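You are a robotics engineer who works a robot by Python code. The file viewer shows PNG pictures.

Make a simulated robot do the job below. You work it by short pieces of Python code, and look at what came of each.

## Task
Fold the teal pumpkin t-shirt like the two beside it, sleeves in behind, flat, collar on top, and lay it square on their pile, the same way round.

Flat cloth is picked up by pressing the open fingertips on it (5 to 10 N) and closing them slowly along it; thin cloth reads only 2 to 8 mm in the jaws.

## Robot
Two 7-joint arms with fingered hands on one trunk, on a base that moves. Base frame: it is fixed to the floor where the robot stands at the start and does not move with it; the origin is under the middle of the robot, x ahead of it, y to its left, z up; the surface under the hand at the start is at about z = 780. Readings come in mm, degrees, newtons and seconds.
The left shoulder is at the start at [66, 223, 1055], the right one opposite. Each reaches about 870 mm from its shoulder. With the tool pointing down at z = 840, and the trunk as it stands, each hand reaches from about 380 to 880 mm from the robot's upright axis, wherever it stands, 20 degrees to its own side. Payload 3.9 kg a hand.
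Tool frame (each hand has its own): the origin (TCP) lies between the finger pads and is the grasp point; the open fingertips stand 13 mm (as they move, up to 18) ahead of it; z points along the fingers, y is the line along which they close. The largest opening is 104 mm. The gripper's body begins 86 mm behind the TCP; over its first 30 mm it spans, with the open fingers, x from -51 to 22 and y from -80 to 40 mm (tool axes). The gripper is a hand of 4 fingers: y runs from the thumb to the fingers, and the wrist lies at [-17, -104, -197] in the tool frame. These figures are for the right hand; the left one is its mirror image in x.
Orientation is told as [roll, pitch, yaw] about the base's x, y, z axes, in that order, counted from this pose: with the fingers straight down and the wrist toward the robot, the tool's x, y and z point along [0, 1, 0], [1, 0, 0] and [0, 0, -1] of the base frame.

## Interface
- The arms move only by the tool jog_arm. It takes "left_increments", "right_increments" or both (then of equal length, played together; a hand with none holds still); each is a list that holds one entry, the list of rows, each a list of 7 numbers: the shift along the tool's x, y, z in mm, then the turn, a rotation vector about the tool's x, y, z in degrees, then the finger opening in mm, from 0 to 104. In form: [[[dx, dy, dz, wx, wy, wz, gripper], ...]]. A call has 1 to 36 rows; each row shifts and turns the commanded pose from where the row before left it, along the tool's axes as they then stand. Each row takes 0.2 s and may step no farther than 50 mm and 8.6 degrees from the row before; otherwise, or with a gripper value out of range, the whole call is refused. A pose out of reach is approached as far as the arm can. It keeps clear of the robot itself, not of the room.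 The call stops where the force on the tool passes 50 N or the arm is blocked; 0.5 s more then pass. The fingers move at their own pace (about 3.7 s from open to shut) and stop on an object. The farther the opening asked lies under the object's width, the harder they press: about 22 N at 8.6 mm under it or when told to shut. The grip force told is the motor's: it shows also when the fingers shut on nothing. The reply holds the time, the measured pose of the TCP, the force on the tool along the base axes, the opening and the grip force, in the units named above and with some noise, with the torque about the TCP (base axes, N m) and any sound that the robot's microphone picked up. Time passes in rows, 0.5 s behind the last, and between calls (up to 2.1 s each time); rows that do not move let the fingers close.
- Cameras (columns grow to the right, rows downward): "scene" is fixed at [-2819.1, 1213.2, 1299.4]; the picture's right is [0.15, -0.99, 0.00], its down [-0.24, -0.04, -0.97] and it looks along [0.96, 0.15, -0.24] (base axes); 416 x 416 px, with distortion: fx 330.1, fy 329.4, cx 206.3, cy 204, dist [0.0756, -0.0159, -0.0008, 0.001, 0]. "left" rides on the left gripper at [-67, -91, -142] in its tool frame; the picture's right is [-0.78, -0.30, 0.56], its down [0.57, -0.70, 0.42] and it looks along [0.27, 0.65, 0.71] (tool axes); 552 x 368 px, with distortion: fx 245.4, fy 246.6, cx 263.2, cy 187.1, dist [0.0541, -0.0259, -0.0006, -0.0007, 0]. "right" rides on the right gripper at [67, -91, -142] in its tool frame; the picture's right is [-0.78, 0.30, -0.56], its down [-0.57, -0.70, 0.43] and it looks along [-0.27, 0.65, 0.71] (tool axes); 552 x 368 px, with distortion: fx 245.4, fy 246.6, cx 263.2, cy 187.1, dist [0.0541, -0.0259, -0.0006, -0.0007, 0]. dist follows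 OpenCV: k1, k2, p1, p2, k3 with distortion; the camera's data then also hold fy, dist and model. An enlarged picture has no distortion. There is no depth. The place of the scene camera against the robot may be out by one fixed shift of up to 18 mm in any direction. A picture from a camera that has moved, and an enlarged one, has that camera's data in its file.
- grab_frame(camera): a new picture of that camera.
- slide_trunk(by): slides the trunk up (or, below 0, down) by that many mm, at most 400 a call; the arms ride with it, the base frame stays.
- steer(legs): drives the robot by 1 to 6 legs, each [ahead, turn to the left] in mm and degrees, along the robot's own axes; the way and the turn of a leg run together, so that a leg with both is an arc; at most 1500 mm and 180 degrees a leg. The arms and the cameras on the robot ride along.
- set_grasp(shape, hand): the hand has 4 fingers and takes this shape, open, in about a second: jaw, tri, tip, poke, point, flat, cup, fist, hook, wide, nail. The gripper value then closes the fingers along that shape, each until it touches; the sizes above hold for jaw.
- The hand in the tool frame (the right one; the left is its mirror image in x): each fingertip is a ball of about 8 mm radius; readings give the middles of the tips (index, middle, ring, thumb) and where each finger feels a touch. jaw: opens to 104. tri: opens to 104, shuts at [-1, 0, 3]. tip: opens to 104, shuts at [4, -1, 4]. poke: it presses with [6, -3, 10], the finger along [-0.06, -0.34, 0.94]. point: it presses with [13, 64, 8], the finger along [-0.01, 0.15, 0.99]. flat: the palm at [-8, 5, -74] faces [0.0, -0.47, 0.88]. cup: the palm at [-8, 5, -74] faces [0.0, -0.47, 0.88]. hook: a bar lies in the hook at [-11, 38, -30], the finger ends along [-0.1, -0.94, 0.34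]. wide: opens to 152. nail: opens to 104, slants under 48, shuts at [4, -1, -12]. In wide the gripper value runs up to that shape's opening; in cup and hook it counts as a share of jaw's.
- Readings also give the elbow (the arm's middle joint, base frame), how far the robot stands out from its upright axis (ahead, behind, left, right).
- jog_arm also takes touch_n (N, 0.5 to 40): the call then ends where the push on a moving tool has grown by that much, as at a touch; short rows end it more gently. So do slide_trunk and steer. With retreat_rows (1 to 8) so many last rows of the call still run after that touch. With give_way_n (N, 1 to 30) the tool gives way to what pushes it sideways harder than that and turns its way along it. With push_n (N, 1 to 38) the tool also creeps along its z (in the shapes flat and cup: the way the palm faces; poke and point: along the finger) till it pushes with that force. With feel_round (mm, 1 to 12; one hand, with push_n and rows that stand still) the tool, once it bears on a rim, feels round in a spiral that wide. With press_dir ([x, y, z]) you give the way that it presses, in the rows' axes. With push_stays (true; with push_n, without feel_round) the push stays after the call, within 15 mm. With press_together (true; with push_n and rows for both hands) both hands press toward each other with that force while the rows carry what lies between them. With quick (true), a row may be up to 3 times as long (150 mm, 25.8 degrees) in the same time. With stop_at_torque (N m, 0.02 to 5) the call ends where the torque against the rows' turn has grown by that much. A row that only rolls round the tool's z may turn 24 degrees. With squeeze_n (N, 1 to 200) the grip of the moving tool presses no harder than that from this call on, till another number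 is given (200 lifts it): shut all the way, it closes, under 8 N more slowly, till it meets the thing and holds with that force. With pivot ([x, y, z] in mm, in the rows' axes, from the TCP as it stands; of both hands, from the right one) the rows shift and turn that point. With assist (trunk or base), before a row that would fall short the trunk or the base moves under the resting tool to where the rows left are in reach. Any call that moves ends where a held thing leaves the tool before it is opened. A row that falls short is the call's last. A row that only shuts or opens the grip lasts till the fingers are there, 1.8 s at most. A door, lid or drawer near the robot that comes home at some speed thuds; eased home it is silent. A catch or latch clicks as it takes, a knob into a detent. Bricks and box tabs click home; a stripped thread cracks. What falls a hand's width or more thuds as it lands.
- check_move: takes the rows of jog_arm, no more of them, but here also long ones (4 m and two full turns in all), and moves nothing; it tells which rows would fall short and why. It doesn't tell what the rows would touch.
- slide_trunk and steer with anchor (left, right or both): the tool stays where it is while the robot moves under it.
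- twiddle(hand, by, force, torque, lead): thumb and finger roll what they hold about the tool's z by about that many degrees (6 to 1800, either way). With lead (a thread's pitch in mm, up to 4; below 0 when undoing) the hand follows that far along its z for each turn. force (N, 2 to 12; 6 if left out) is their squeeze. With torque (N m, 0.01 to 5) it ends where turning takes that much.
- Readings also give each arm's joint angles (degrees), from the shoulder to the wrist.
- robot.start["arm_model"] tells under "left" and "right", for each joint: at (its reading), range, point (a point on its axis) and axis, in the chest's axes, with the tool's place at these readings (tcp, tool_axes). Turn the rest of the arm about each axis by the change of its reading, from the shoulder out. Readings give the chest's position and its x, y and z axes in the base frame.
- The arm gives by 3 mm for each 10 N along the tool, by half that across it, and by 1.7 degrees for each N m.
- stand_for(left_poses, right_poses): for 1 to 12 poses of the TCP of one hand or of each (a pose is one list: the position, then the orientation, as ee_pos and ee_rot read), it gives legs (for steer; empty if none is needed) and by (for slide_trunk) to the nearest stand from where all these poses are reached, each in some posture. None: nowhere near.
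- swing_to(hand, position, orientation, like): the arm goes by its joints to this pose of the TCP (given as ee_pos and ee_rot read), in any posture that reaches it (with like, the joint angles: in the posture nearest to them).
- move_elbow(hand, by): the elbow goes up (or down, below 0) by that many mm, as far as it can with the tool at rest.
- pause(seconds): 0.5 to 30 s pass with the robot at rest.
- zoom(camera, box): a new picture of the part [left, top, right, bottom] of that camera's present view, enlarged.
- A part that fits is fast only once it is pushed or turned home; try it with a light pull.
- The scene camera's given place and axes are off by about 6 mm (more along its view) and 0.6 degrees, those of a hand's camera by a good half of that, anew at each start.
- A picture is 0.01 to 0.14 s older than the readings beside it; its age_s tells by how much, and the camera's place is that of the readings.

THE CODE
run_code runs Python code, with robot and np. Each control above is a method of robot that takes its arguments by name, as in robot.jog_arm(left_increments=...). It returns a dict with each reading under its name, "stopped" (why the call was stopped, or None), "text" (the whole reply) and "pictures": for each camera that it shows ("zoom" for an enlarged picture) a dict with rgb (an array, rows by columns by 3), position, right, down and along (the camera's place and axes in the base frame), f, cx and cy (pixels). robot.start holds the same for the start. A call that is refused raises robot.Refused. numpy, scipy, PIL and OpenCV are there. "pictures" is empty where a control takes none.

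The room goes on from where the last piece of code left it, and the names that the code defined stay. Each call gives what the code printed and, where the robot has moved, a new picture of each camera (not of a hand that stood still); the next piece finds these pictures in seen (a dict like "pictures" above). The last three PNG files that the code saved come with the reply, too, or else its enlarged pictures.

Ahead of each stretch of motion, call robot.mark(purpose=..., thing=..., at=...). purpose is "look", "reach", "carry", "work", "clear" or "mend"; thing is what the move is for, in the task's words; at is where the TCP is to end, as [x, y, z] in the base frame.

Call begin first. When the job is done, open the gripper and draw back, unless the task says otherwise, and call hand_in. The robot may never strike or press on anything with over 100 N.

Request:
begin()

```text
The code runs in /workdir/runs/start0.
clock: 0.0
left_ee_pos: [416.0, 440.7, 1008.2]
left_ee_rot: [-0.3, 0.0, -0.2]
left_contact_force: [0.0, 0.0, 0.0]
left_wrist_torque: [0.0, 0.0, 0.0]
left_opening: 104.0
left_grip_force: 0.1
left_shape: jaw
left_fingertips: [[-11.7, 59.2, 2.7], [10.6, 59.5, 4.3], [34.6, 59.8, 0.1], [0.1, -59.6, 0.7]]
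left_joint angles: [-12.2, 68.8, 47.9, 130.9, 80.3, -95.9, 21.9]
left_elbow: [51.1, 501.0, 970.9]
right_ee_pos: [606.8, 32.0, 1035.7]
right_ee_rot: [0.1, -0.1, -0.4]
right_contact_force: [0.0, 0.0, 0.0]
right_wrist_torque: [0.0, 0.0, 0.0]
right_opening: 103.6
right_grip_force: 0.0
right_shape: jaw
right_fingertips: [[11.7, 58.9, 3.4], [-10.6, 60.3, 4.1], [-35.0, 59.3, -0.5], [-0.4, -59.3, 1.2]]
right_joint angles: [100.8, 41.7, -65.7, 78.1, -107.8, 85.8, -122.1]
right_elbow: [356.8, -287.9, 1167.0]
trunk travel left (down, up): [-508.0, 432.0]
robot x, y, heading: [2.1, -2.3, 0.0]
stands out: [680.0, 240.0, 570.0, 360.0]
chest position: [0.2, -0.1, 1054.6]
chest axes: [[1.0, 0.0, -0.0002], [0.0, 1.0, -0.0002], [0.0002, 0.0002, 1.0]]
at 0 s; pictures: scene, right, left
```

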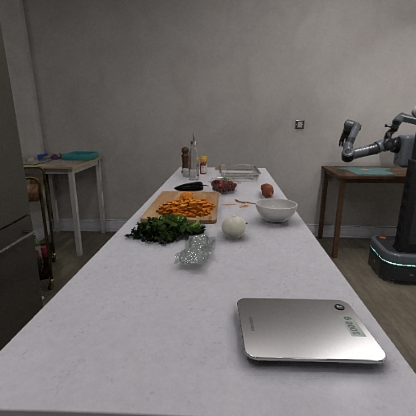

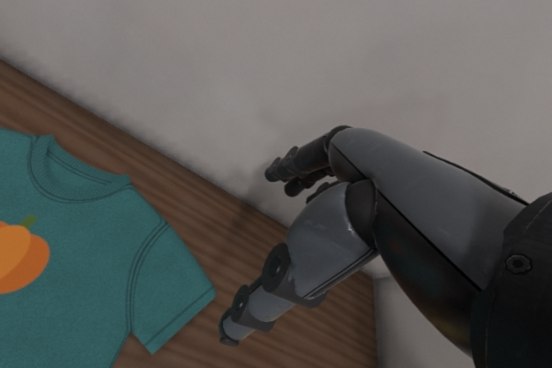

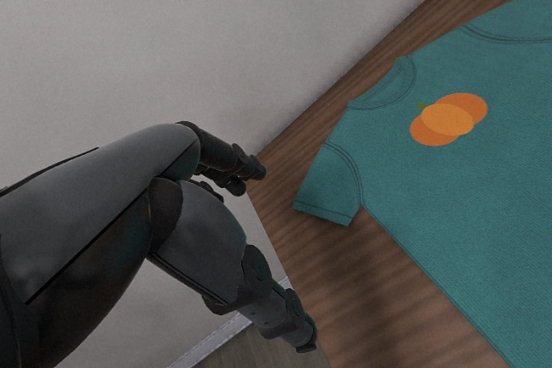

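```python
import numpy as np, cv2
from PIL import Image
print(robot.start.keys())
for k,v in robot.start['pictures'].items():
    print(k,{a:b for a,b in v.items() if a!='rgb'})
print(robot.start['arm_model'])
z=robot.zoom(camera='scene',box=[310,110,416,216])
print({a:b for a,b in z['pictures']['zoom'].items() if a!='rgb'})
```

```text
dict_keys(['stopped', 'text', 'clock', 'left_ee_pos', 'left_ee_rot', 'left_contact_force', 'left_wrist_torque', 'left_opening', 'left_grip_force', 'left_shape', 'left_fingertips', 'left_joint angles', 'left_elbow', 'right_ee_pos', 'right_ee_rot', 'right_contact_force', 'right_wrist_torque', 'right_opening', 'right_grip_force', 'right_shape', 'right_fingertips', 'right_joint angles', 'right_elbow', 'trunk travel left (down, up)', 'robot x, y, heading', 'stands out', 'chest position', 'chest axes', 'pictures', 'arm_model'])
scene {'position': array([-2819.1,  1213.2,  1299.4]), 'right': array([ 0.1529, -0.9882,  0.    ]), 'down': array([-0.2411, -0.0373, -0.9698]), 'along': array([ 0.9584,  0.1482, -0.2439]), 'f': 330.1, 'cx': 206.3, 'cy': 204.0, 'fy': 329.4, 'dist': array([ 0.0756, -0.0159, -0.0008,  0.001 ,  0.    ]), 'model': 'radial', 'age_s': 0.111}
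right {'position': array([ 516.6,  100. , 1177.3]), 'right': array([ 0.2892, -0.7789,  0.5564]), 'down': array([-0.7042, -0.5669, -0.4275]), 'along': array([ 0.6484, -0.2682, -0.7125]), 'f': 245.4, 'cx': 263.2, 'cy': 187.1, 'fy': 246.6, 'dist': array([ 0.0541, -0.0259, -0.0006, -0.0007,  0.    ]), 'model': 'radial', 'age_s': 0.106}
left {'position': array([ 325.1,  374.8, 1150.7]), 'right': array([-0.2987, -0.7775, -0.5534]), 'down': array([-0.6998,  0.5727, -0.427 ]), 'along': array([ 0.6489,  0.2597, -0.7152]), 'f': 245.4, 'cx': 263.2, 'cy': 187.1, 'fy': 246.6, 'dist': array([ 0.0541, -0.0259, -0.0006, -0.0007,  0.    ]), 'model': 'radial', 'age_s': 0.082}
{'left': {'at': [-12.21, 68.8, 47.87, 130.91, 80.27, -95.87, 21.91], 'range': [[-66.0, 170.0], [-23.0, 147.0], [-147.0, 147.0], [2.0, 144.0], [-164.0, 164.0], [-115.0, 115.0], [-172.0, 172.0]], 'point': [[69.8, 153.4, 0.1], [65.5, 222.7, 0.6], [54.1, 303.3, -29.6], [50.7, 500.5, -83.9], [136.5, 487.1, -11.5], [311.3, 458.4, 150.1], [344.4, 458.1, 106.2]], 'axis': [[0.0, -0.9553, -0.2957], [0.9774, 0.0625, -0.2019], [0.1313, -0.9282, 0.3481], [0.6137, -0.1996, -0.7639], [-0.6744, 0.3706, -0.6386], [-0.301, -0.9278, -0.2205], [-0.6017, 0.0053, 0.7987]], 'slides': [False, False, False, False, False, False, False], 'tcp': [415.7, 440.4, -46.4], 'tool_axes': [[0.0032, 1.0, -0.0043], [1.0, -0.0032, -0.0001], [-0.0002, -0.0043, -1.0]]}, 'right': {'at': [100.8, 41.74, -65.74, 78.1, -107.76, 85.76, -122.07], 'range': [[-66.0, 170.0], [-23.0, 147.0], [-147.0, 147.0], [2.0, 144.0], [-164.0, 164.0], [-115.0, 115.0], [-172.0, 172.0]], 'point': [[69.8, -153.7, 0.1], [90.0, -216.0, 23.4], [167.5, -246.1, 48.1], [357.1, -288.5, 112.2], [433.0, -212.6, 147.9], [501.2, 15.4, 177.4], [534.5, 15.3, 133.6]], 'axis': [[0.0, -0.9554, 0.2954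], [0.1876, -0.2901, -0.9384], [0.8934, -0.3466, 0.2858], [-0.3387, -0.102, 0.9353], [0.4729, 0.8409, 0.263], [-0.6713, 0.5372, -0.5106], [0.6041, -0.0026, -0.7969]], 'slides': [False, False, False, False, False, False, False], 'tcp': [606.4, 31.9, -18.8], 'tool_axes': [[0.0075, 1.0, 0.0024], [1.0, -0.0075, 0.0028], [0.0028, 0.0024, -1.0]]}}
{'position': array([-2819.1,  1213.2,  1299.4]), 'right': array([ 0.1529, -0.9882,  0.    ]), 'down': array([-0.2411, -0.0373, -0.9698]), 'along': array([ 0.9584,  0.1482, -0.2439]), 'f': 1310.4, 'cx': -399.7, 'cy': 368.5, 'age_s': 0.111}
at 0 s; pictures: 002_zoom.png
```

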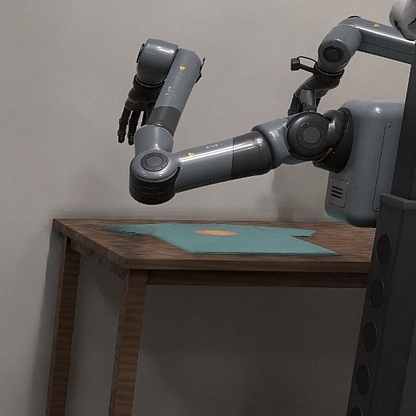

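```python
def proj(cam,P):
    P=np.asarray(P,float); d=P-cam['position']
    x=d@cam['right']; y=d@cam['down']; z=d@cam['along']
    z=np.where(z<1e-3,np.nan,z)
    x=x/z;y=y/z
    if 'dist' in cam:
        k1,k2,p1,p2,k3=cam['dist']; r2=x*x+y*y
        s=1+k1*r2+k2*r2*r2+k3*r2**3
        xd=x*s+2*p1*x*y+p2*(r2+2*x*x); yd=y*s+p1*(r2+2*y*y)+2*p2*x*y
        bad=r2>3.0
        x=np.where(bad,np.nan,xd);y=np.where(bad,np.nan,yd)
    return np.stack([cam['f']*x+cam['cx'],cam.get('fy',cam['f'])*y+cam['cy']],-1)
def ray(cam,uv):
    uv=np.asarray(uv,float).reshape(-1,1,2)
    K=np.array([[cam['f'],0,cam['cx']],[0,cam.get('fy',cam['f']),cam['cy']],[0,0,1]])
    n=cv2.undistortPoints(uv,K,np.array(cam.get('dist',np.zeros(5)),float)).reshape(-1,2)
    return n[:,:1]*cam['right']+n[:,1:]*cam['down']+cam['along']
def onz(cam,uv,z=780):
    r=ray(cam,uv); t=(z-cam['position'][2])/r[:,2]
    return cam['position']+r*t[:,None]
def ortho(cam,x0=250,x1=950,y0=-500,y1=600,z=780,s=1.0,grid=True):
    xs=np.arange(x1,x0,-1/s); ys=np.arange(y1,y0,-1/s)
    X,Y=np.meshgrid(xs,ys,indexing='ij')
    uv=proj(cam,np.stack([X,Y,np.full_like(X,z)],-1))
    uv=np.nan_to_num(uv,nan=-10).astype(np.float32)
    im=cv2.remap(np.ascontiguousarray(cam['rgb']),uv[...,0],uv[...,1],cv2.INTER_CUBIC)
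    if grid: im=addgrid(im,x0,x1,y0,y1,s)
    return im
def addgrid(im,x0,x1,y0,y1,s,step=50):
    ov=im.copy()
    for x in range(int(np.ceil(x0/step)*step),int(x1)+1,step):
        r=int(round((x1-x)*s)); cv2.line(ov,(0,r),(im.shape[1],r),(255,255,255),1)
    for y in range(int(np.ceil(y0/step)*step),int(y1)+1,step):
        c=int(round((y1-y)*s)); cv2.line(ov,(c,0),(c,im.shape[0]),(255,255,255),1)
    im=cv2.addWeighted(im,0.8,ov,0.2,0)
    for x in range(int(np.ceil(x0/step)*step),int(x1)+1,step):
        r=int(round((x1-x)*s)); cv2.putText(im,str(x),(2,r-2),0,0.4,(255,255,0),1)
    for y in range(int(np.ceil(y0/step)*step),int(y1)+1,step):
        c=int(round((y1-y)*s)); cv2.putText(im,str(y),(c+2,12),0,0.4,(255,255,0),1)
    return im
def save(im,n): Image.fromarray(im).save(n)
P0=robot.start['pictures']
save(ortho(P0['left']),'l.png'); save(ortho(P0['right']),'r.png')
z=robot.zoom(camera='scene',box=[346,140,416,210]); save(cv2.resize(z['pictures']['zoom']['rgb'],None,fx=2,fy=2),'s.png')
```

```text
at 0 s; pictures: l.png, r.png, s.png
```

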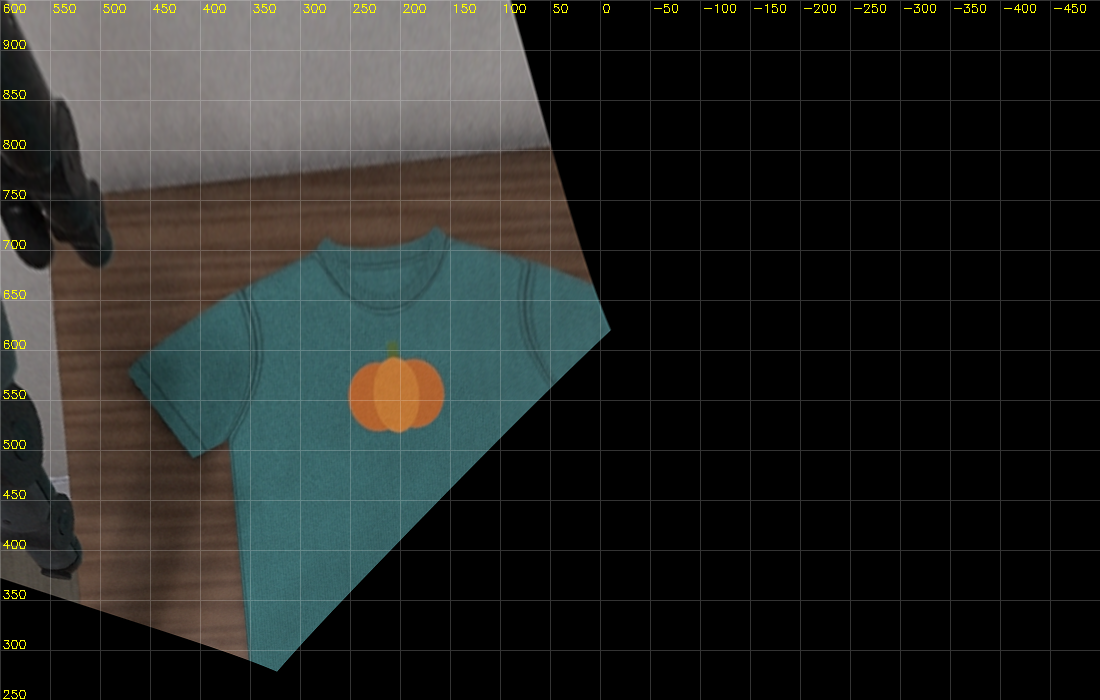

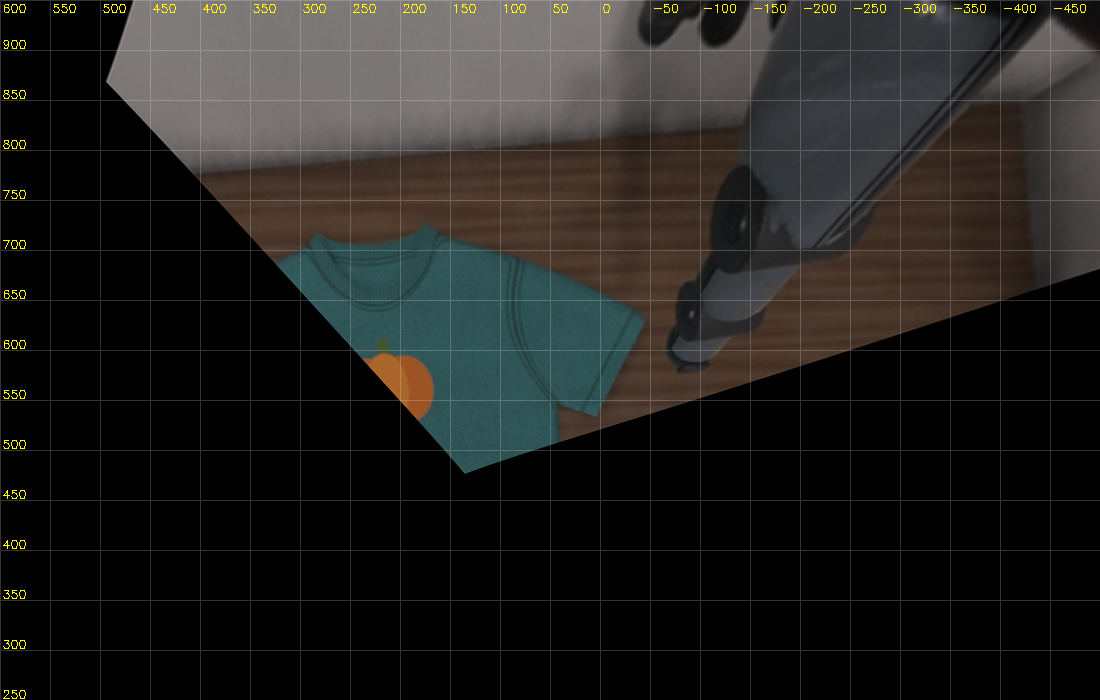

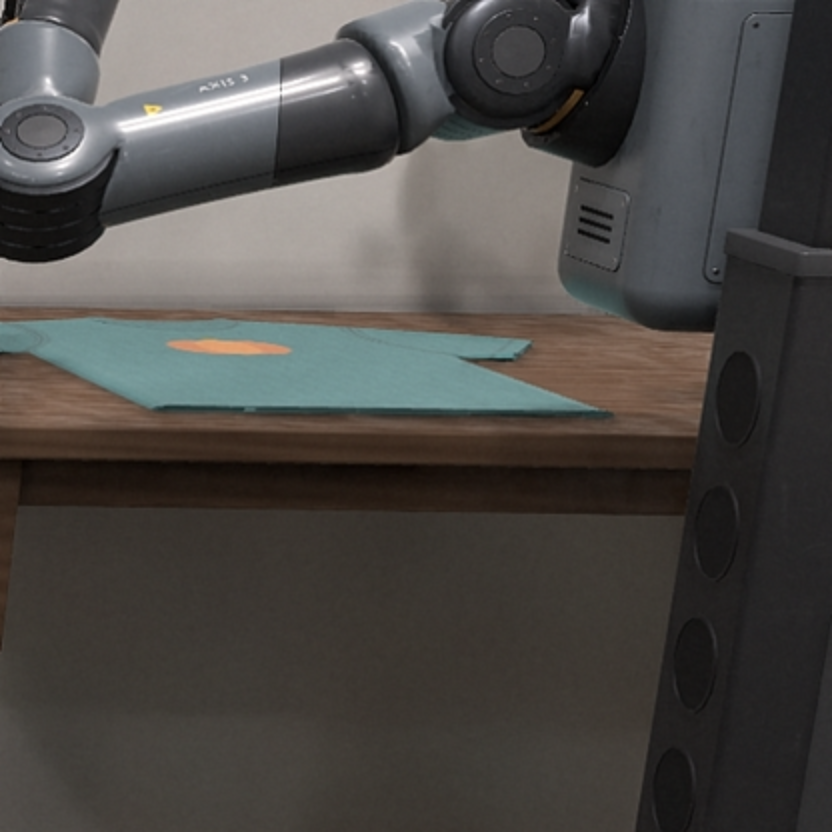

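```python
from scipy.spatial.transform import Rotation as Rot, Slerp
zc=z['pictures']['zoom']
print(onz(zc,[[75,204],[306,206.5],[265,170.5],[257,180],[230,179],[50,217],[340,218.5]],780).round())
R0=np.array([[0,1,0],[1,0,0],[0,0,-1.]]).T
def RM(rpy): return Rot.from_euler('xyz',rpy,degrees=True).as_matrix()@R0
def RPY(R): return Rot.from_matrix(R@R0.T).as_euler('xyz',degrees=True)
CAMP={'left':np.array([-67,-91,-142.]),'right':np.array([67,-91,-142.])}
CAMA={}
for h in ['left','right']:
    R=RM(robot.start[h+'_ee_rot']); c=P0[h]
    CAMA[h]=(R.T@c['right'],R.T@c['down'],R.T@c['along']); CAMP[h]=R.T@(c['position']-np.array(robot.start[h+'_ee_pos']))
def camat(h,p,rpy):
    R=RM(rpy); c={k:v for k,v in P0[h].items()}
    c['position']=np.array(p)+R@CAMP[h]; c['right'],c['down'],c['along']=[R@a for a in CAMA[h]]
    return c
def mkrows(p0,R_0,way):
    # way: list of (p,R,grip) one per row
    rows=[];p=np.array(p0,float);R=R_0
    for q,Q,g in way:
        d=R.T@(np.array(q)-p); w=Rot.from_matrix(R.T@Q).as_rotvec(degrees=True)
        rows.append([*map(float,d),*map(float,w),float(g)]); p=np.array(q,float);R=Q
    return rows
for p,r in [([430,-130,1060],[0,20,0]),([400,-130,1060],[0,30,0]),([420,-100,1080],[0,25,-10])]:
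    c=camat('right',p,r)
    print(p,r,c['position'].round(),proj(c,[[250,-100,780],[250,-450,780],[600,-100,780],[600,-420,780],[260,30,780],[450,-250,780]]).round().tolist())
    print(robot.check_move(right_increments=[mkrows(robot.start['right_ee_pos'],RM(robot.start['right_ee_rot']),[(p,RM(r),104)])])['text'])
```

```text
[[ 623.  250.  780.]
 [ 654. -117.  780.]
 [1088. -204.  780.]
 [ 958. -146.  780.]
 [ 964. -102.  780.]
 [ 480.  326.  780.]
 [ 534. -123.  780.]]
[430, -130, 1060] [0, 20, 0] [ 393.  -62. 1224.] [[102.0, 336.0], [289.0, 418.0], [232.0, 149.0], [345.0, 235.0], [11.0, 286.0], [255.0, 258.0]]
every row is in reach
right fingertips at the last pose, as now bent (base frame): [[484.0, -118.0, 1037.0], [485.0, -141.0, 1036.0], [485.0, -165.0, 1040.0], [373.0, -130.0, 1079.0]]
[400, -130, 1060] [0, 30, 0] [ 393.  -62. 1228.] [[141.0, 278.0], [301.0, 363.0], [258.0, 114.0], [369.0, 206.0], [64.0, 231.0], [277.0, 222.0]]
every row is in reach
right fingertips at the last pose, as now bent (base frame): [[449.0, -118.0, 1028.0], [450.0, -141.0, 1026.0], [451.0, -165.0, 1030.0], [347.0, -130.0, 1089.0]]
[420, -100, 1080] [0, 25, -10] [ 410.  -30. 1247.] [[157.0, 318.0], [322.0, 362.0], [239.0, 137.0], [356.0, 202.0], [74.0, 289.0], [275.0, 235.0]]
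every row is in reach
right fingertips at the last pose, as now bent (base frame): [[473.0, -97.0, 1052.0], [470.0, -120.0, 1051.0], [466.0, -144.0, 1055.0], [366.0, -90.0, 1104.0]]
at 0 s; pictures: scene
```

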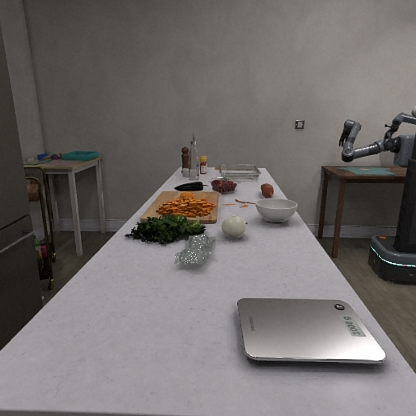

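```python
pts=[[250,-100,780],[250,-450,780],[600,-100,780],[600,-420,780],[260,30,780],[450,-250,780]]
for p,r in [([420,-330,1100],[0,20,-10]),([400,-300,1100],[0,25,-25]),([400,-260,1100],[-10,20,-20]),([380,-300,1100],[-10,25,-20]),([380,-300,1100],[-15,20,0])]:
    c=camat('right',p,r)
    print(p,r,c['position'].round(),proj(c,pts).round().tolist())
    print(robot.check_move(right_increments=[mkrows(robot.start['right_ee_pos'],RM(robot.start['right_ee_rot']),[(p,RM(r),104)])])['text'][:200])
```

```text
[420, -330, 1100] [0, 20, -10] [ 396. -257. 1264.] [[-26.0, 293.0], [214.0, 349.0], [111.0, 90.0], [263.0, 171.0], [-124.0, 247.0], [156.0, 202.0]]
every row is in reach
right fingertips at the last pose, as now bent (base frame): [[475.0, -328.0, 1077.0], [472.0, -350.0, 1076.0], [468.0, -374.0, 1080.0], [364.0, -320.0, 1119.0]]
[400, -300, 1100] [0, 25, -25] [ 409. -229. 1267.] [[47.0, 305.0], [262.0, 304.0], [100.0, 89.0], [270.0, 137.0], [-66.0, 294.0], [177.0, 190.0]]
every row is in reach
right fingertips at the last pose, as now bent (base frame): [[452.0, -311.0, 1072.0], [443.0, -332.0, 1071.0], [433.0, -354.0, 1075.0], [350.0, -277.0, 1124.0]]
[400, -260, 1100] [-10, 20, -20] [ 392. -160. 1251.] [[6.0, 295.0], [234.0, 315.0], [111.0, 73.0], [266.0, 153.0], [-119.0, 264.0], [171.0, 190.0]]
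every row is in reach
right fingertips at the last pose, as now bent (base frame): [[454.0, -268.0, 1075.0], [448.0, -290.0, 1077.0], [442.0, -312.0, 1085.0], [346.0, -241.0, 1119.0]]
[380, -300, 1100] [-10, 25, -20] [ 385. -205. 1254.] [[-3.0, 253.0], [227.0, 289.0], [100.0, 33.0], [265.0, 127.0], [-123.0, 217.0], [164.0, 159.0]]
every row is in reach
right fingertips at the last pose, as now bent (base frame): [[432.0, -307.0, 1070.0], [426.0, -329.0, 1073.0], [420.0, -352.0, 1080.0], [328.0, -281.0, 1124.0]]
[380, -300, 1100] [-15, 20, 0] [ 336. -198. 1243.] [[-59.0, 189.0], [170.0, 318.0], [151.0, 36.0], [263.0, 167.0], [nan, nan], [160.0, 160.0]]
every row is in reach
right fingertips at the last pose, as now bent (base frame): [[433.0, -289.0, 1074.0], [436.0, -312.0, 1078.0], [438.0, -334.0, 1088.0], [323.0, -300.0, 1119.0]]
at 0 s; pictures: scene
```

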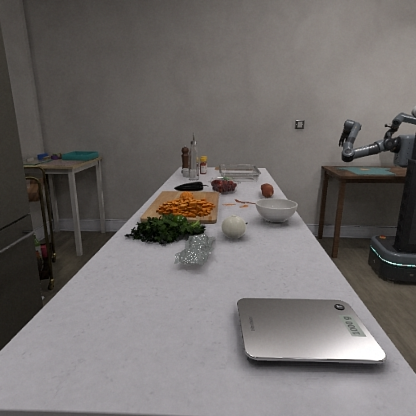

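```python
ST={'r':robot.start}
CMD={h:[np.array(robot.start[h+'_ee_pos'],float),RM(robot.start[h+'_ee_rot']),104.] for h in ['left','right']}
def upd(r,sync=()):
    ST['r']=r
    for h in sync:
        CMD[h][0]=np.array(r[h+'_ee_pos'],float); CMD[h][1]=RM(r[h+'_ee_rot'])
    return r
def brief(r):
    print('t',r['clock'],'stopped',r['stopped'])
    for h in ['left','right']:
        if h+'_ee_pos' in r: print(' ',h,r[h+'_ee_pos'],r[h+'_ee_rot'],'F',r[h+'_contact_force'],'open',r[h+'_opening'],'grip',r[h+'_grip_force'],'elb',r[h+'_elbow'])
def lin(h,p,rpy=None,g=None,n=None,step=40,astep=7,start=None,ease=True):
    p0,Ra,g0=start if start is not None else CMD[h]
    p=np.array(p,float); Rb=Ra if rpy is None else (RM(rpy) if np.ndim(rpy)==1 else rpy); g=g0 if g is None else g
    w=Rot.from_matrix(Ra.T@Rb).as_rotvec()
    if n is None: n=max(1,int(np.ceil(max(np.linalg.norm(p-p0)/step,np.degrees(np.linalg.norm(w))/astep)*(1.2 if ease else 1))))
    out=[]
    for i in range(1,n+1):
        t=i/n
        if ease: t=0.6*t+0.4*(3*t*t-2*t**3)
        out.append((p0+(p-p0)*t,Ra@Rot.from_rotvec(w*t).as_matrix(),g))
    return out
def play(L=None,R=None,check=False,**kw):
    a={}
    if L is not None and R is not None:
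        n=max(len(L),len(R)); L=L+[L[-1]]*(n-len(L)); R=R+[R[-1]]*(n-len(R))
    for h,w in (('left',L),('right',R)):
        if w is not None: a[h+'_increments']=[mkrows(CMD[h][0],CMD[h][1],w)]
    if check:
        r=robot.check_move(**a); print(r['text']); return r
    r=robot.jog_arm(**a,**kw)
    sync=[]
    for h,w in (('left',L),('right',R)):
        if w is not None:
            CMD[h]=[np.array(w[-1][0],float),w[-1][1],w[-1][2]]
            if r['stopped'] or 'push_n' in kw: sync.append(h)
    upd(r,sync); brief(r); return r
robot.mark(purpose='look',thing='the pile of two folded t-shirts',at=[400,-270,1080])
r=play(R=lin('right',[400,-270,1080],[0,25,-15]))
print(r['text'])
c=robot.grab_frame(camera='right')['pictures']['right']; C1=c
save(ortho(c,x0=150,x1=900,y0=-600,y1=300),'r.png')
```

```text
t 1.5 stopped stopped in row 5 (right hand): the arm was blocked (upper arm on something outside); the commanded pose is now the measured one
  left [416.4, 441.8, 1007.1] [-0.3, 0.1, -0.2] F [-0.2, 0.1, -0.2] open 104.0 grip 0.2 elb [51.1, 501.0, 970.9]
  right [554.0, -43.5, 1045.9] [0.6, 6.1, -3.8] F [-0.3, 0.3, 0.2] open 103.6 grip 0.0 elb [326.8, -358.1, 1168.2]
clock: 1.5
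left_ee_pos: [416.4, 441.8, 1007.1]
left_ee_rot: [-0.3, 0.1, -0.2]
left_contact_force: [-0.2, 0.1, -0.2]
left_wrist_torque: [-0.02, -0.04, -0.01]
left_opening: 104.0
left_grip_force: 0.2
left_shape: jaw
left_fingertips: [[-11.7, 59.2, 2.7], [10.6, 59.5, 4.3], [34.6, 59.8, 0.1], [0.1, -59.6, 0.7]]
left_joint angles: [-12.2, 68.8, 47.8, 130.9, 80.3, -95.8, 21.9]
left_elbow: [51.1, 501.0, 970.9]
right_ee_pos: [554.0, -43.5, 1045.9]
right_ee_rot: [0.6, 6.1, -3.8]
right_contact_force: [-0.3, 0.3, 0.2]
right_wrist_torque: [-0.04, -0.02, -0.02]
right_opening: 103.6
right_grip_force: 0.0
right_shape: jaw
right_fingertips: [[11.7, 58.9, 3.4], [-10.6, 60.3, 4.1], [-34.7, 59.7, 0.6], [-0.4, -59.3, 1.2]]
right_joint angles: [97.4, 56.4, -62.1, 91.4, -99.6, 92.1, -120.6]
right_elbow: [326.8, -358.1, 1168.2]
right joints allow a turn about the tool's z of: [100.0, -40.0]
the right upper arm leant on something, up to 28 N
trunk travel left (down, up): [-508.0, 432.0]
robot x, y, heading: [2.1, -2.3, 0.0]
stands out: [630.0, 240.0, 570.0, 430.0]
chest position: [0.8, 1.1, 1054.7]
chest axes: [[1.0, 0.0004, -0.0007], [-0.0004, 1.0, -0.0011], [0.0007, 0.0011, 1.0]]
stops so far: 1
stopped in row 5 (right hand): the arm was blocked (upper arm on something outside); the commanded pose is now the measured one
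at 1 s; pictures: scene, right, r.png
```

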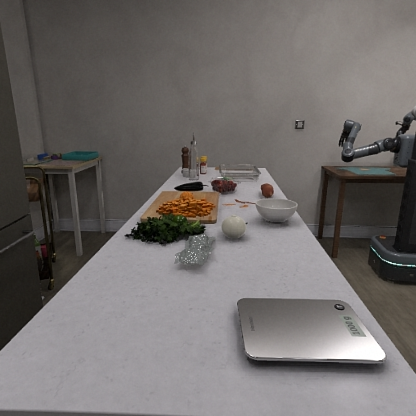

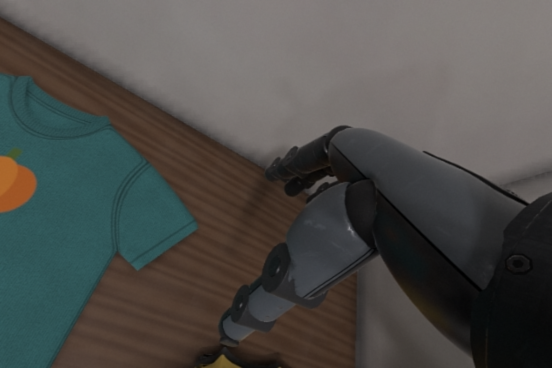

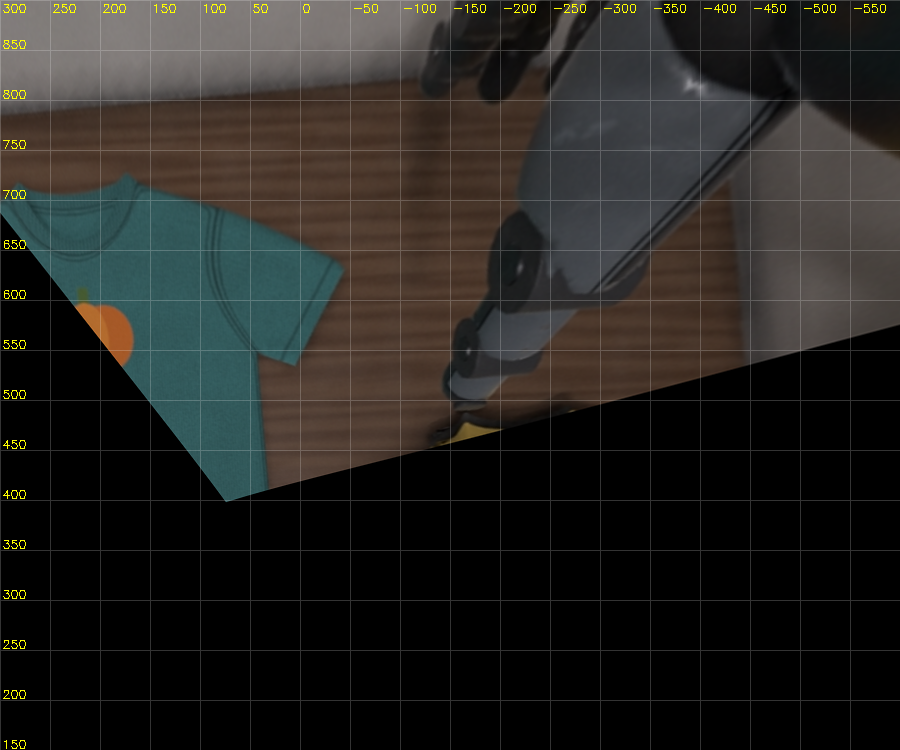

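```python
AM=robot.start['arm_model']
def fk(h,q):
    m=AM[h]; R=np.eye(3); t=np.zeros(3); pts=[];axs=[]
    for i in range(7):
        a=np.array(m['axis'][i]);a=a/np.linalg.norm(a); p=np.array(m['point'][i])
        pw=R@p+t; aw=R@a; pts.append(pw);axs.append(aw)
        Q=Rot.from_rotvec(aw*np.radians(q[i]-m['at'][i])).as_matrix()
        R=Q@R; t=Q@(t-pw)+pw
    T=np.array(m['tool_axes']).T
    return R@np.array(m['tcp'])+t,R@T,np.array(pts),np.array(axs)
def ikstep(h,q,p,R,it=30):
    q=np.array(q,float); rg=np.array(AM[h]['range'])
    for _ in range(it):
        pc,Rc,pts,axs=fk(h,q)
        e=np.r_[(p-pc)/1000,Rot.from_matrix(R@Rc.T).as_rotvec()*0.3]
        if np.linalg.norm(e)<1e-4: break
        J=np.vstack([np.cross(axs,(pc-pts)/1000).T,axs.T*0.3])
        dq=J.T@np.linalg.solve(J@J.T+1e-5*np.eye(6),e)
        dq=np.degrees(dq); dq*=min(1,10/np.abs(dq).max())
        q=np.clip(q+dq,rg[:,0],rg[:,1])
    return q,np.linalg.norm(e)*1000
r=ST['r']; ch=np.array(r['chest position'])
print(fk('right',r['right_joint angles'])[0]+ch, fk('right',r['right_joint angles'])[2][3]+ch)
q=robot.start['right_joint angles']
for p,R,g in lin('right',r['right_ee_pos'],r['right_ee_rot'],n=6,start=[np.array(robot.start['right_ee_pos']),RM(robot.start['right_ee_rot']),104]):
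    q,e=ikstep('right',q,p-ch,R)
print(q.round(1),fk('right',q)[2][3]+ch)
cm=robot.check_move(right_increments=[[[0,-50,0,0,0,0,104]]]); print([k for k in cm.keys()])
z1=robot.zoom(camera='left',box=[280,40,440,240]); save(z1['pictures']['zoom']['rgb'],'a.png')
z2=robot.zoom(camera='right',box=[0,60,210,280]); save(z2['pictures']['zoom']['rgb'],'b.png')
z3=robot.zoom(camera='scene',box=[316,100,416,300]); save(cv2.resize(z3['pictures']['zoom']['rgb'],None,fx=2,fy=2),'c.png')
```

```text
[ 554.10130574  -43.93725056 1046.45664652] [ 327.82285257 -357.21242243 1167.74464733]
[  97.3   56.3  -62.    91.4  -99.7   92.2 -120.6] [ 328.24484079 -356.78764759 1167.30042681]
['stopped', 'text', 'every row is in reach', 'right fingertips at the last pose, as now bent (base frame)', 'pictures']
at 1 s; pictures: scene, a.png, b.png, c.png
```

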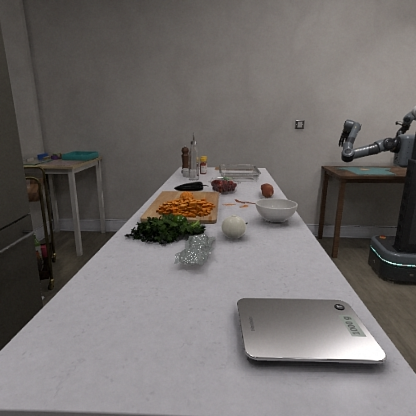

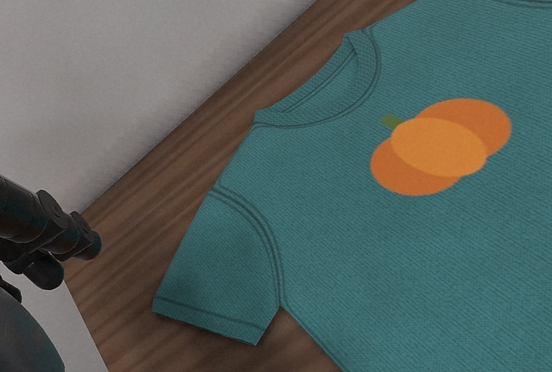

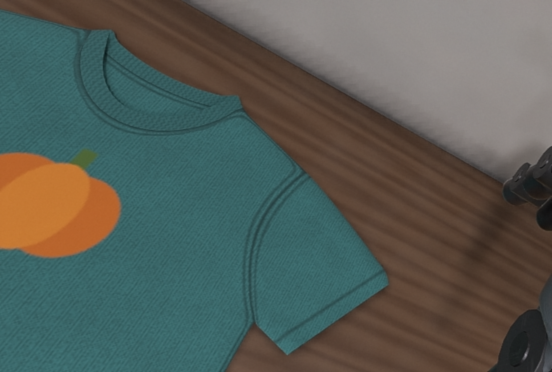

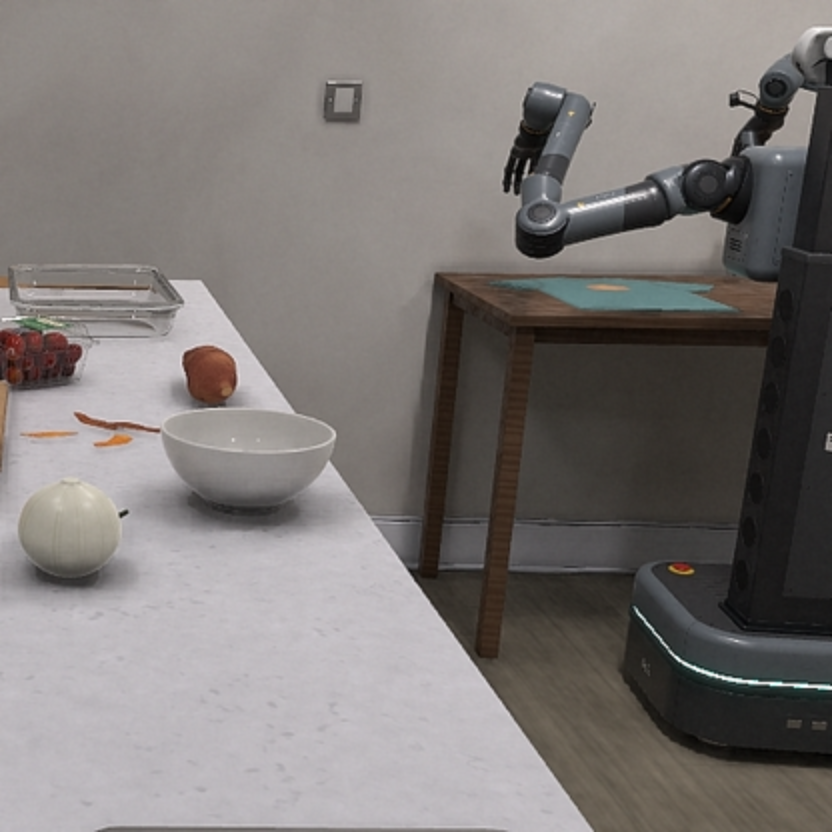

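```python
def steer(legs,**kw):
    r=robot.steer(legs=legs,**kw); upd(r,['left','right']); brief(r); print('  base',r['robot x, y, heading'],r['stands out']); return r
def grab(h): return robot.grab_frame(camera=h)['pictures'][h]
robot.mark(purpose='reach',thing='teal pumpkin t-shirt (re-park in front of it, clear of the side wall)',at=[374,-43,1046])
r=steer([[-180,0]])
A1={h:grab(h) for h in ['left','right']}
save(ortho(A1['right'],x0=150,x1=850,y0=-550,y1=350),'r.png'); save(ortho(A1['left'],x0=100,x1=850,y0=-200,y1=600),'l.png')
```

```text
t 3.1 stopped stopped in leg 1: the robot was blocked (the scanner: something stands in an arm's way); the commanded pose is now the measured one
  left [416.8, 442.0, 1006.8] [-0.3, 0.1, -0.2] F [0.0, 0.1, -0.1] open 104.0 grip 0.1 elb [51.1, 501.0, 970.9]
  right [553.9, -43.5, 1045.6] [0.6, 6.1, -3.8] F [0.0, 0.1, 0.3] open 103.6 grip 0.0 elb [326.8, -359.0, 1168.0]
  base [2.1, -2.3, 0.0] [630.0, 240.0, 570.0, 430.0]
at 3 s; pictures: scene, r.png, l.png
```

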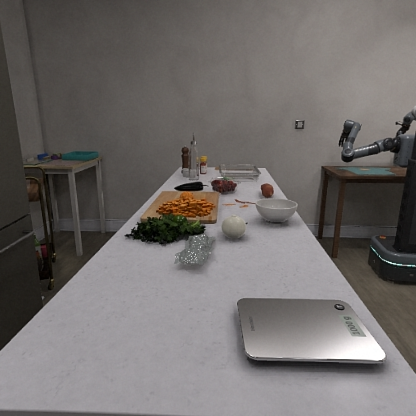

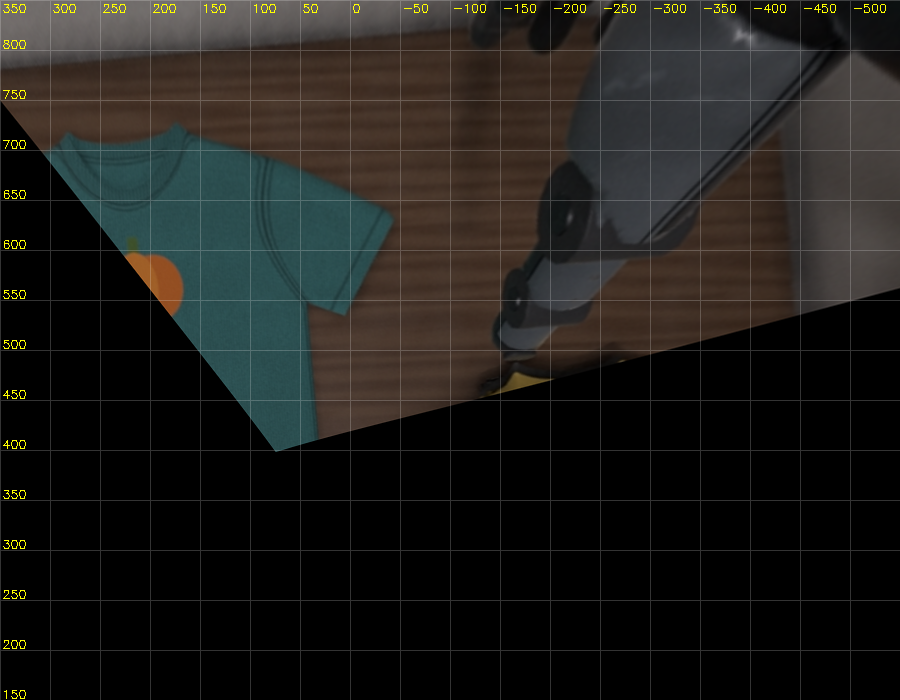

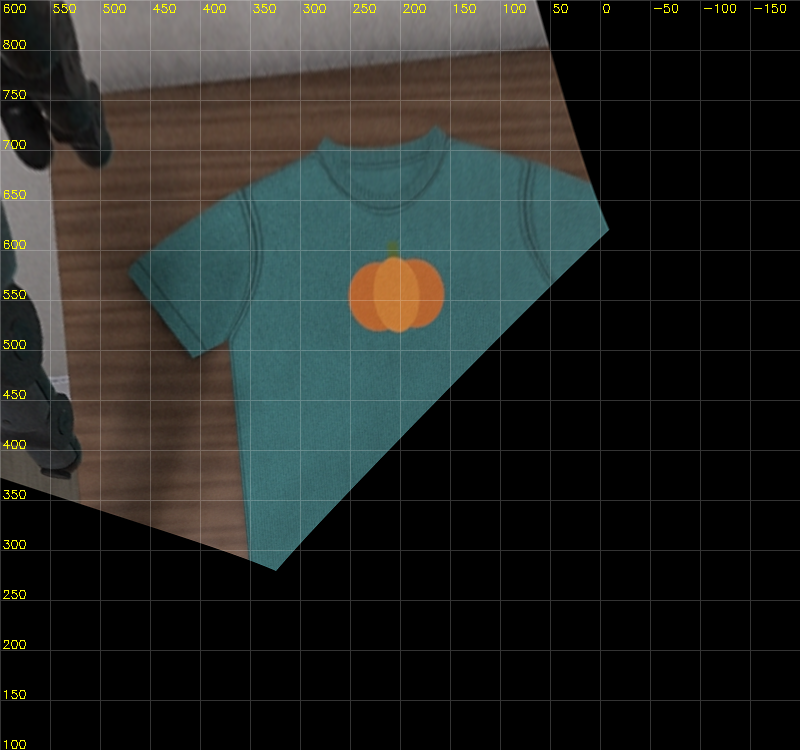

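```python
def chestT(r=None):
    r=r or ST['r']; return np.array(r['chest position'],float),np.array(r['chest axes'],float).T
def sim(h,way,q=None,ch=None,verbose=True,every=1):
    q=np.array(ST['r'][h+'_joint angles'] if q is None else q,float)
    c,A=ch or chestT(); out=[]
    for i,(p,R,g) in enumerate(way):
        q,e=ikstep(h,q,A.T@(p-c),A.T@R); pts=fk(h,q)[2]@A.T+c
        out.append((q.copy(),e,pts))
        if verbose and (i%every==0 or i==len(way)-1): print(h,np.round(p),'err %.0f'%e,q.round(),'elb',pts[3].round(),'wr',pts[5].round())
    return out
pts=[[480,-130,800],[480,-320,800],[250,-130,800],[250,-340,800],[230,-370,1150],[230,-370,780],[0,-370,800],[260,30,780],[240,340,780]]
for p,rp in [([430,290,1030],[0,0,-60]),([430,290,1030],[0,-15,-70]),([400,280,1050],[0,-15,-80]),([450,260,1050],[0,-10,-75])]:
    c=camat('left',p,rp); print(p,rp,c['position'].round(),proj(c,pts).round().tolist())
    sim('left',lin('left',p,rp),every=100)
sim('right',lin('right',[640,60,1036],[0,0,0]),every=1)
print(ST['r']['chest position'],ST['r']['chest axes'])
```

```text
[430, 290, 1030] [0, 0, -60] [ 327.  335. 1172.] [[328.0, 80.0], [330.0, 25.0], [461.0, 25.0], [440.0, -39.0], [nan, nan], [449.0, -42.0], [nan, nan], [474.0, 108.0], [571.0, 356.0]]
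left [ 418.  432. 1008.] err 0 [-11.  69.  47. 131.  82. -96.  20.] elb [ 55. 502. 971.] wr [ 315.  457. 1205.]
left [ 430.  290. 1030.] err 0 [ 13.  79.  26. 125. 116. -91. -14.] elb [ 130.  508. 1023.] wr [ 392.  389. 1227.]
[430, 290, 1030] [0, -15, -70] [ 325.  384. 1144.] [[328.0, 139.0], [325.0, 100.0], [438.0, 84.0], [410.0, 46.0], [356.0, -137.0], [418.0, 43.0], [533.0, -34.0], [468.0, 145.0], [nan, nan]]
left [ 417.  434. 1008.] err 0 [-11.  68.  48. 131.  82. -95.  19.] elb [ 54. 501. 967.] wr [ 312.  460. 1203.]
left [ 430.  290. 1030.] err 0 [ 12.  65.  32. 122. 119. -94. -25.] elb [139. 490. 956.] wr [ 394.  438. 1193.]
[400, 280, 1050] [0, -15, -80] [ 312.  391. 1164.] [[297.0, 168.0], [291.0, 132.0], [384.0, 116.0], [357.0, 84.0], [295.0, -60.0], [363.0, 81.0], [448.0, 15.0], [416.0, 167.0], [595.0, 369.0]]
left [ 416.  434. 1009.] err 0 [-11.  68.  48. 131.  83. -96.  19.] elb [ 53. 501. 967.] wr [ 311.  461. 1204.]
left [ 400.  280. 1050.] err 0 [  16.   66.   33.  121.  128. -100.  -27.] elb [149. 490. 963.] wr [ 390.  432. 1213.]
[450, 260, 1050] [0, -10, -75] [ 356.  353. 1174.] [[317.0, 142.0], [309.0, 101.0], [423.0, 86.0], [389.0, 46.0], [333.0, -140.0], [395.0, 43.0], [502.0, -34.0], [460.0, 146.0], [nan, nan]]
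left [ 419.  432. 1009.] err 0 [-11.  69.  48. 131.  83. -95.  19.] elb [ 55. 502. 969.] wr [ 314.  459. 1205.]
left [ 450.  260. 1050.] err 0 [ 26.  73.  17. 117. 122. -92. -25.] elb [ 172.  495. 1008.] wr [ 431.  397. 1225.]
right [ 568.  -27. 1044.] err 0 [  98.   53.  -63.   88. -101.   91. -121.] elb [ 337. -341. 1168.] wr [ 480.  -41. 1249.]
right [ 587.   -4. 1042.] err 0 [  99.   48.  -64.   83. -103.   89. -122.] elb [ 347. -318. 1168.] wr [ 495.  -19. 1245.]
right [ 607.   21. 1040.] err 0 [ 101.   43.  -65.   77. -106.   87. -124.] elb [ 357. -292. 1168.] wr [ 510.    5. 1240.]
right [ 626.   43. 1038.] err 0 [ 102.   38.  -66.   71. -107.   85. -125.] elb [ 363. -267. 1167.] wr [ 525.   27. 1236.]
right [ 640.   60. 1036.] err 0 [ 103.   34.  -67.   66. -109.   83. -127.] elb [ 366. -247. 1166.] wr [ 535.   43. 1233.]
[1.1, 1.4, 1054.7] [[1.0, 0.0001, -0.001], [-0.0001, 1.0, -0.0014], [0.001, 0.0014, 1.0]]
at 3 s; pictures: none, as the robot has not moved
```

```python
robot.mark(purpose='mend',thing='take the right arm off the obstacle and look at it and the pile',at=[630,55,1036])
n=14
r=play(L=lin('left',[420,290,1050],[0,-18,-82],n=n),R=lin('right',[630,55,1036],[0,0,0],n=7))
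print(r['chest position'],r['stands out'])
A2={h:grab(h) for h in ['left','right']}
save(cv2.resize(A2['left']['rgb'],None,fx=2,fy=2,interpolation=cv2.INTER_CUBIC),'a.png');save(ortho(A2['left'],x0=-50,x1=850,y0=-600,y1=500),'l.png')
```

```text
t 6.3 stopped None
  left [419.6, 288.3, 1051.5] [0.1, -17.8, -82.0] F [0.0, 0.1, -0.2] open 104.0 grip 0.1 elb [165.0, 481.9, 960.0]
  right [629.7, 53.7, 1036.4] [0.0, -0.1, -0.1] F [-0.7, 0.0, -0.1] open 103.6 grip 0.1 elb [363.9, -257.9, 1167.0]
[0.4, -0.0, 1054.6] [710.0, 240.0, 560.0, 330.0]
at 6 s; pictures: scene, right, left, a.png, l.png
```

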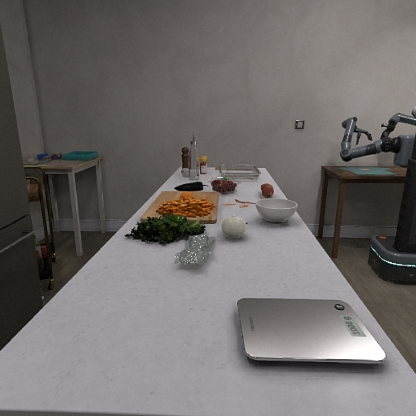

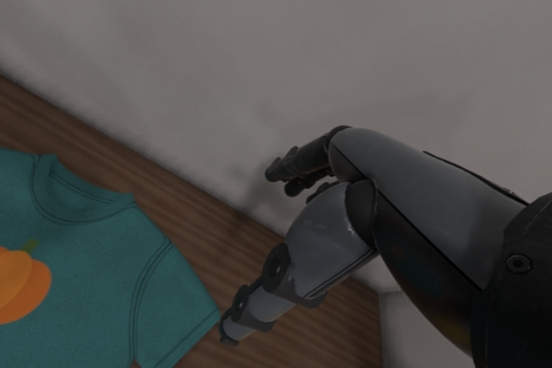

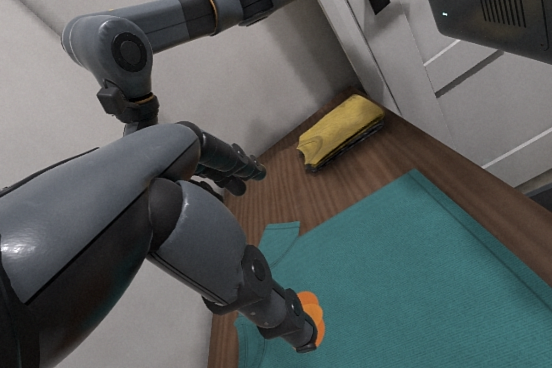

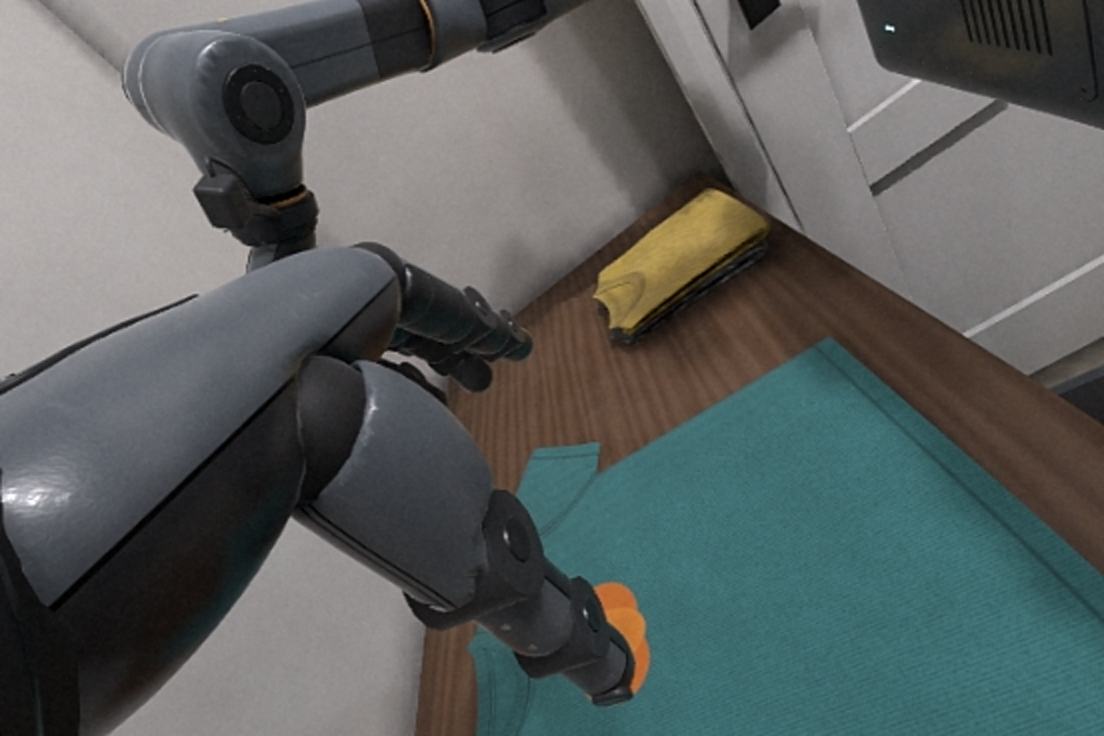

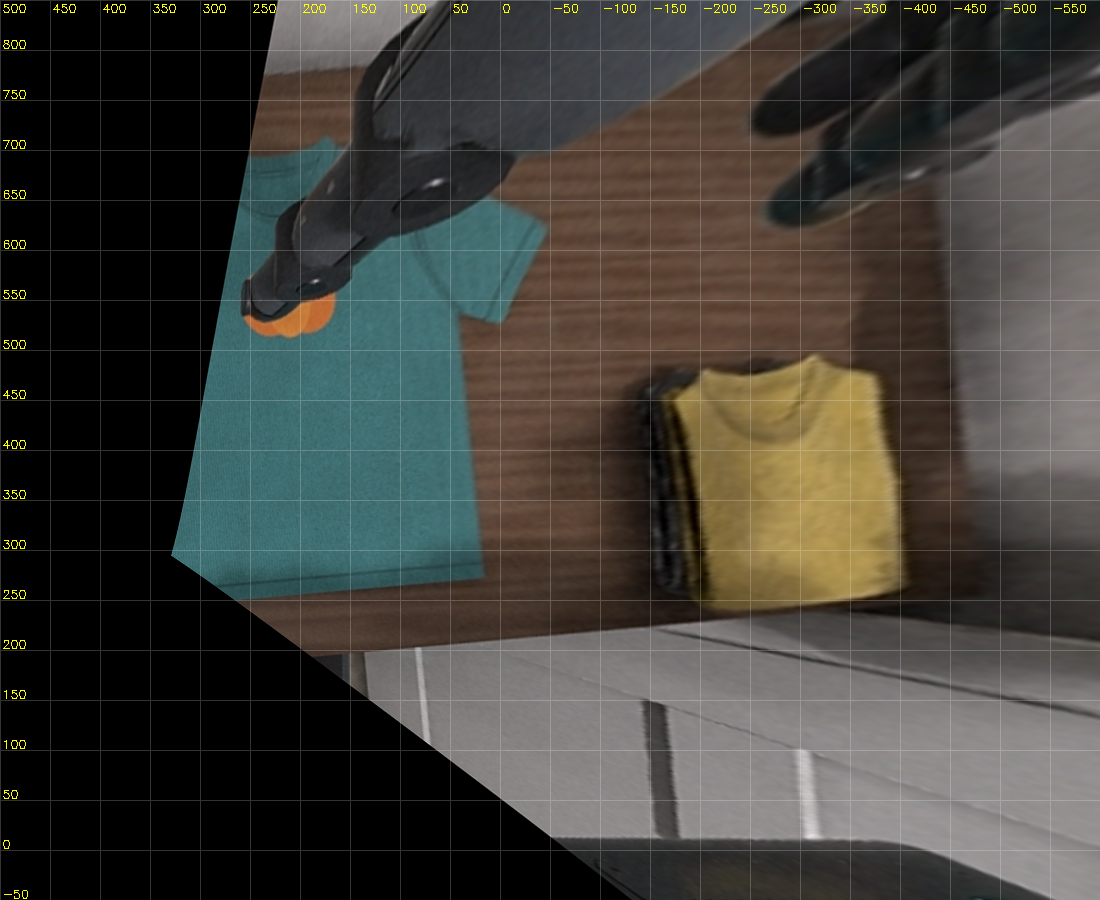

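```python
Z1=robot.zoom(camera='left',box=[285,80,405,190])['pictures']['zoom']; save(cv2.resize(Z1['rgb'],None,fx=2,fy=2,interpolation=cv2.INTER_CUBIC),'a.png')
Z2=robot.zoom(camera='left',box=[300,0,480,130])['pictures']['zoom']; save(cv2.resize(Z2['rgb'],None,fx=2,fy=2,interpolation=cv2.INTER_CUBIC),'b.png')
save(ortho(Z1,x0=200,x1=550,y0=-450,y1=-50,z=812,s=2.5),'c.png')
print(Z1['rgb'].shape,Z2['rgb'].shape)
```

```text
(372, 552, 3) (372, 552, 3)
at 6 s; pictures: a.png, b.png, c.png
```

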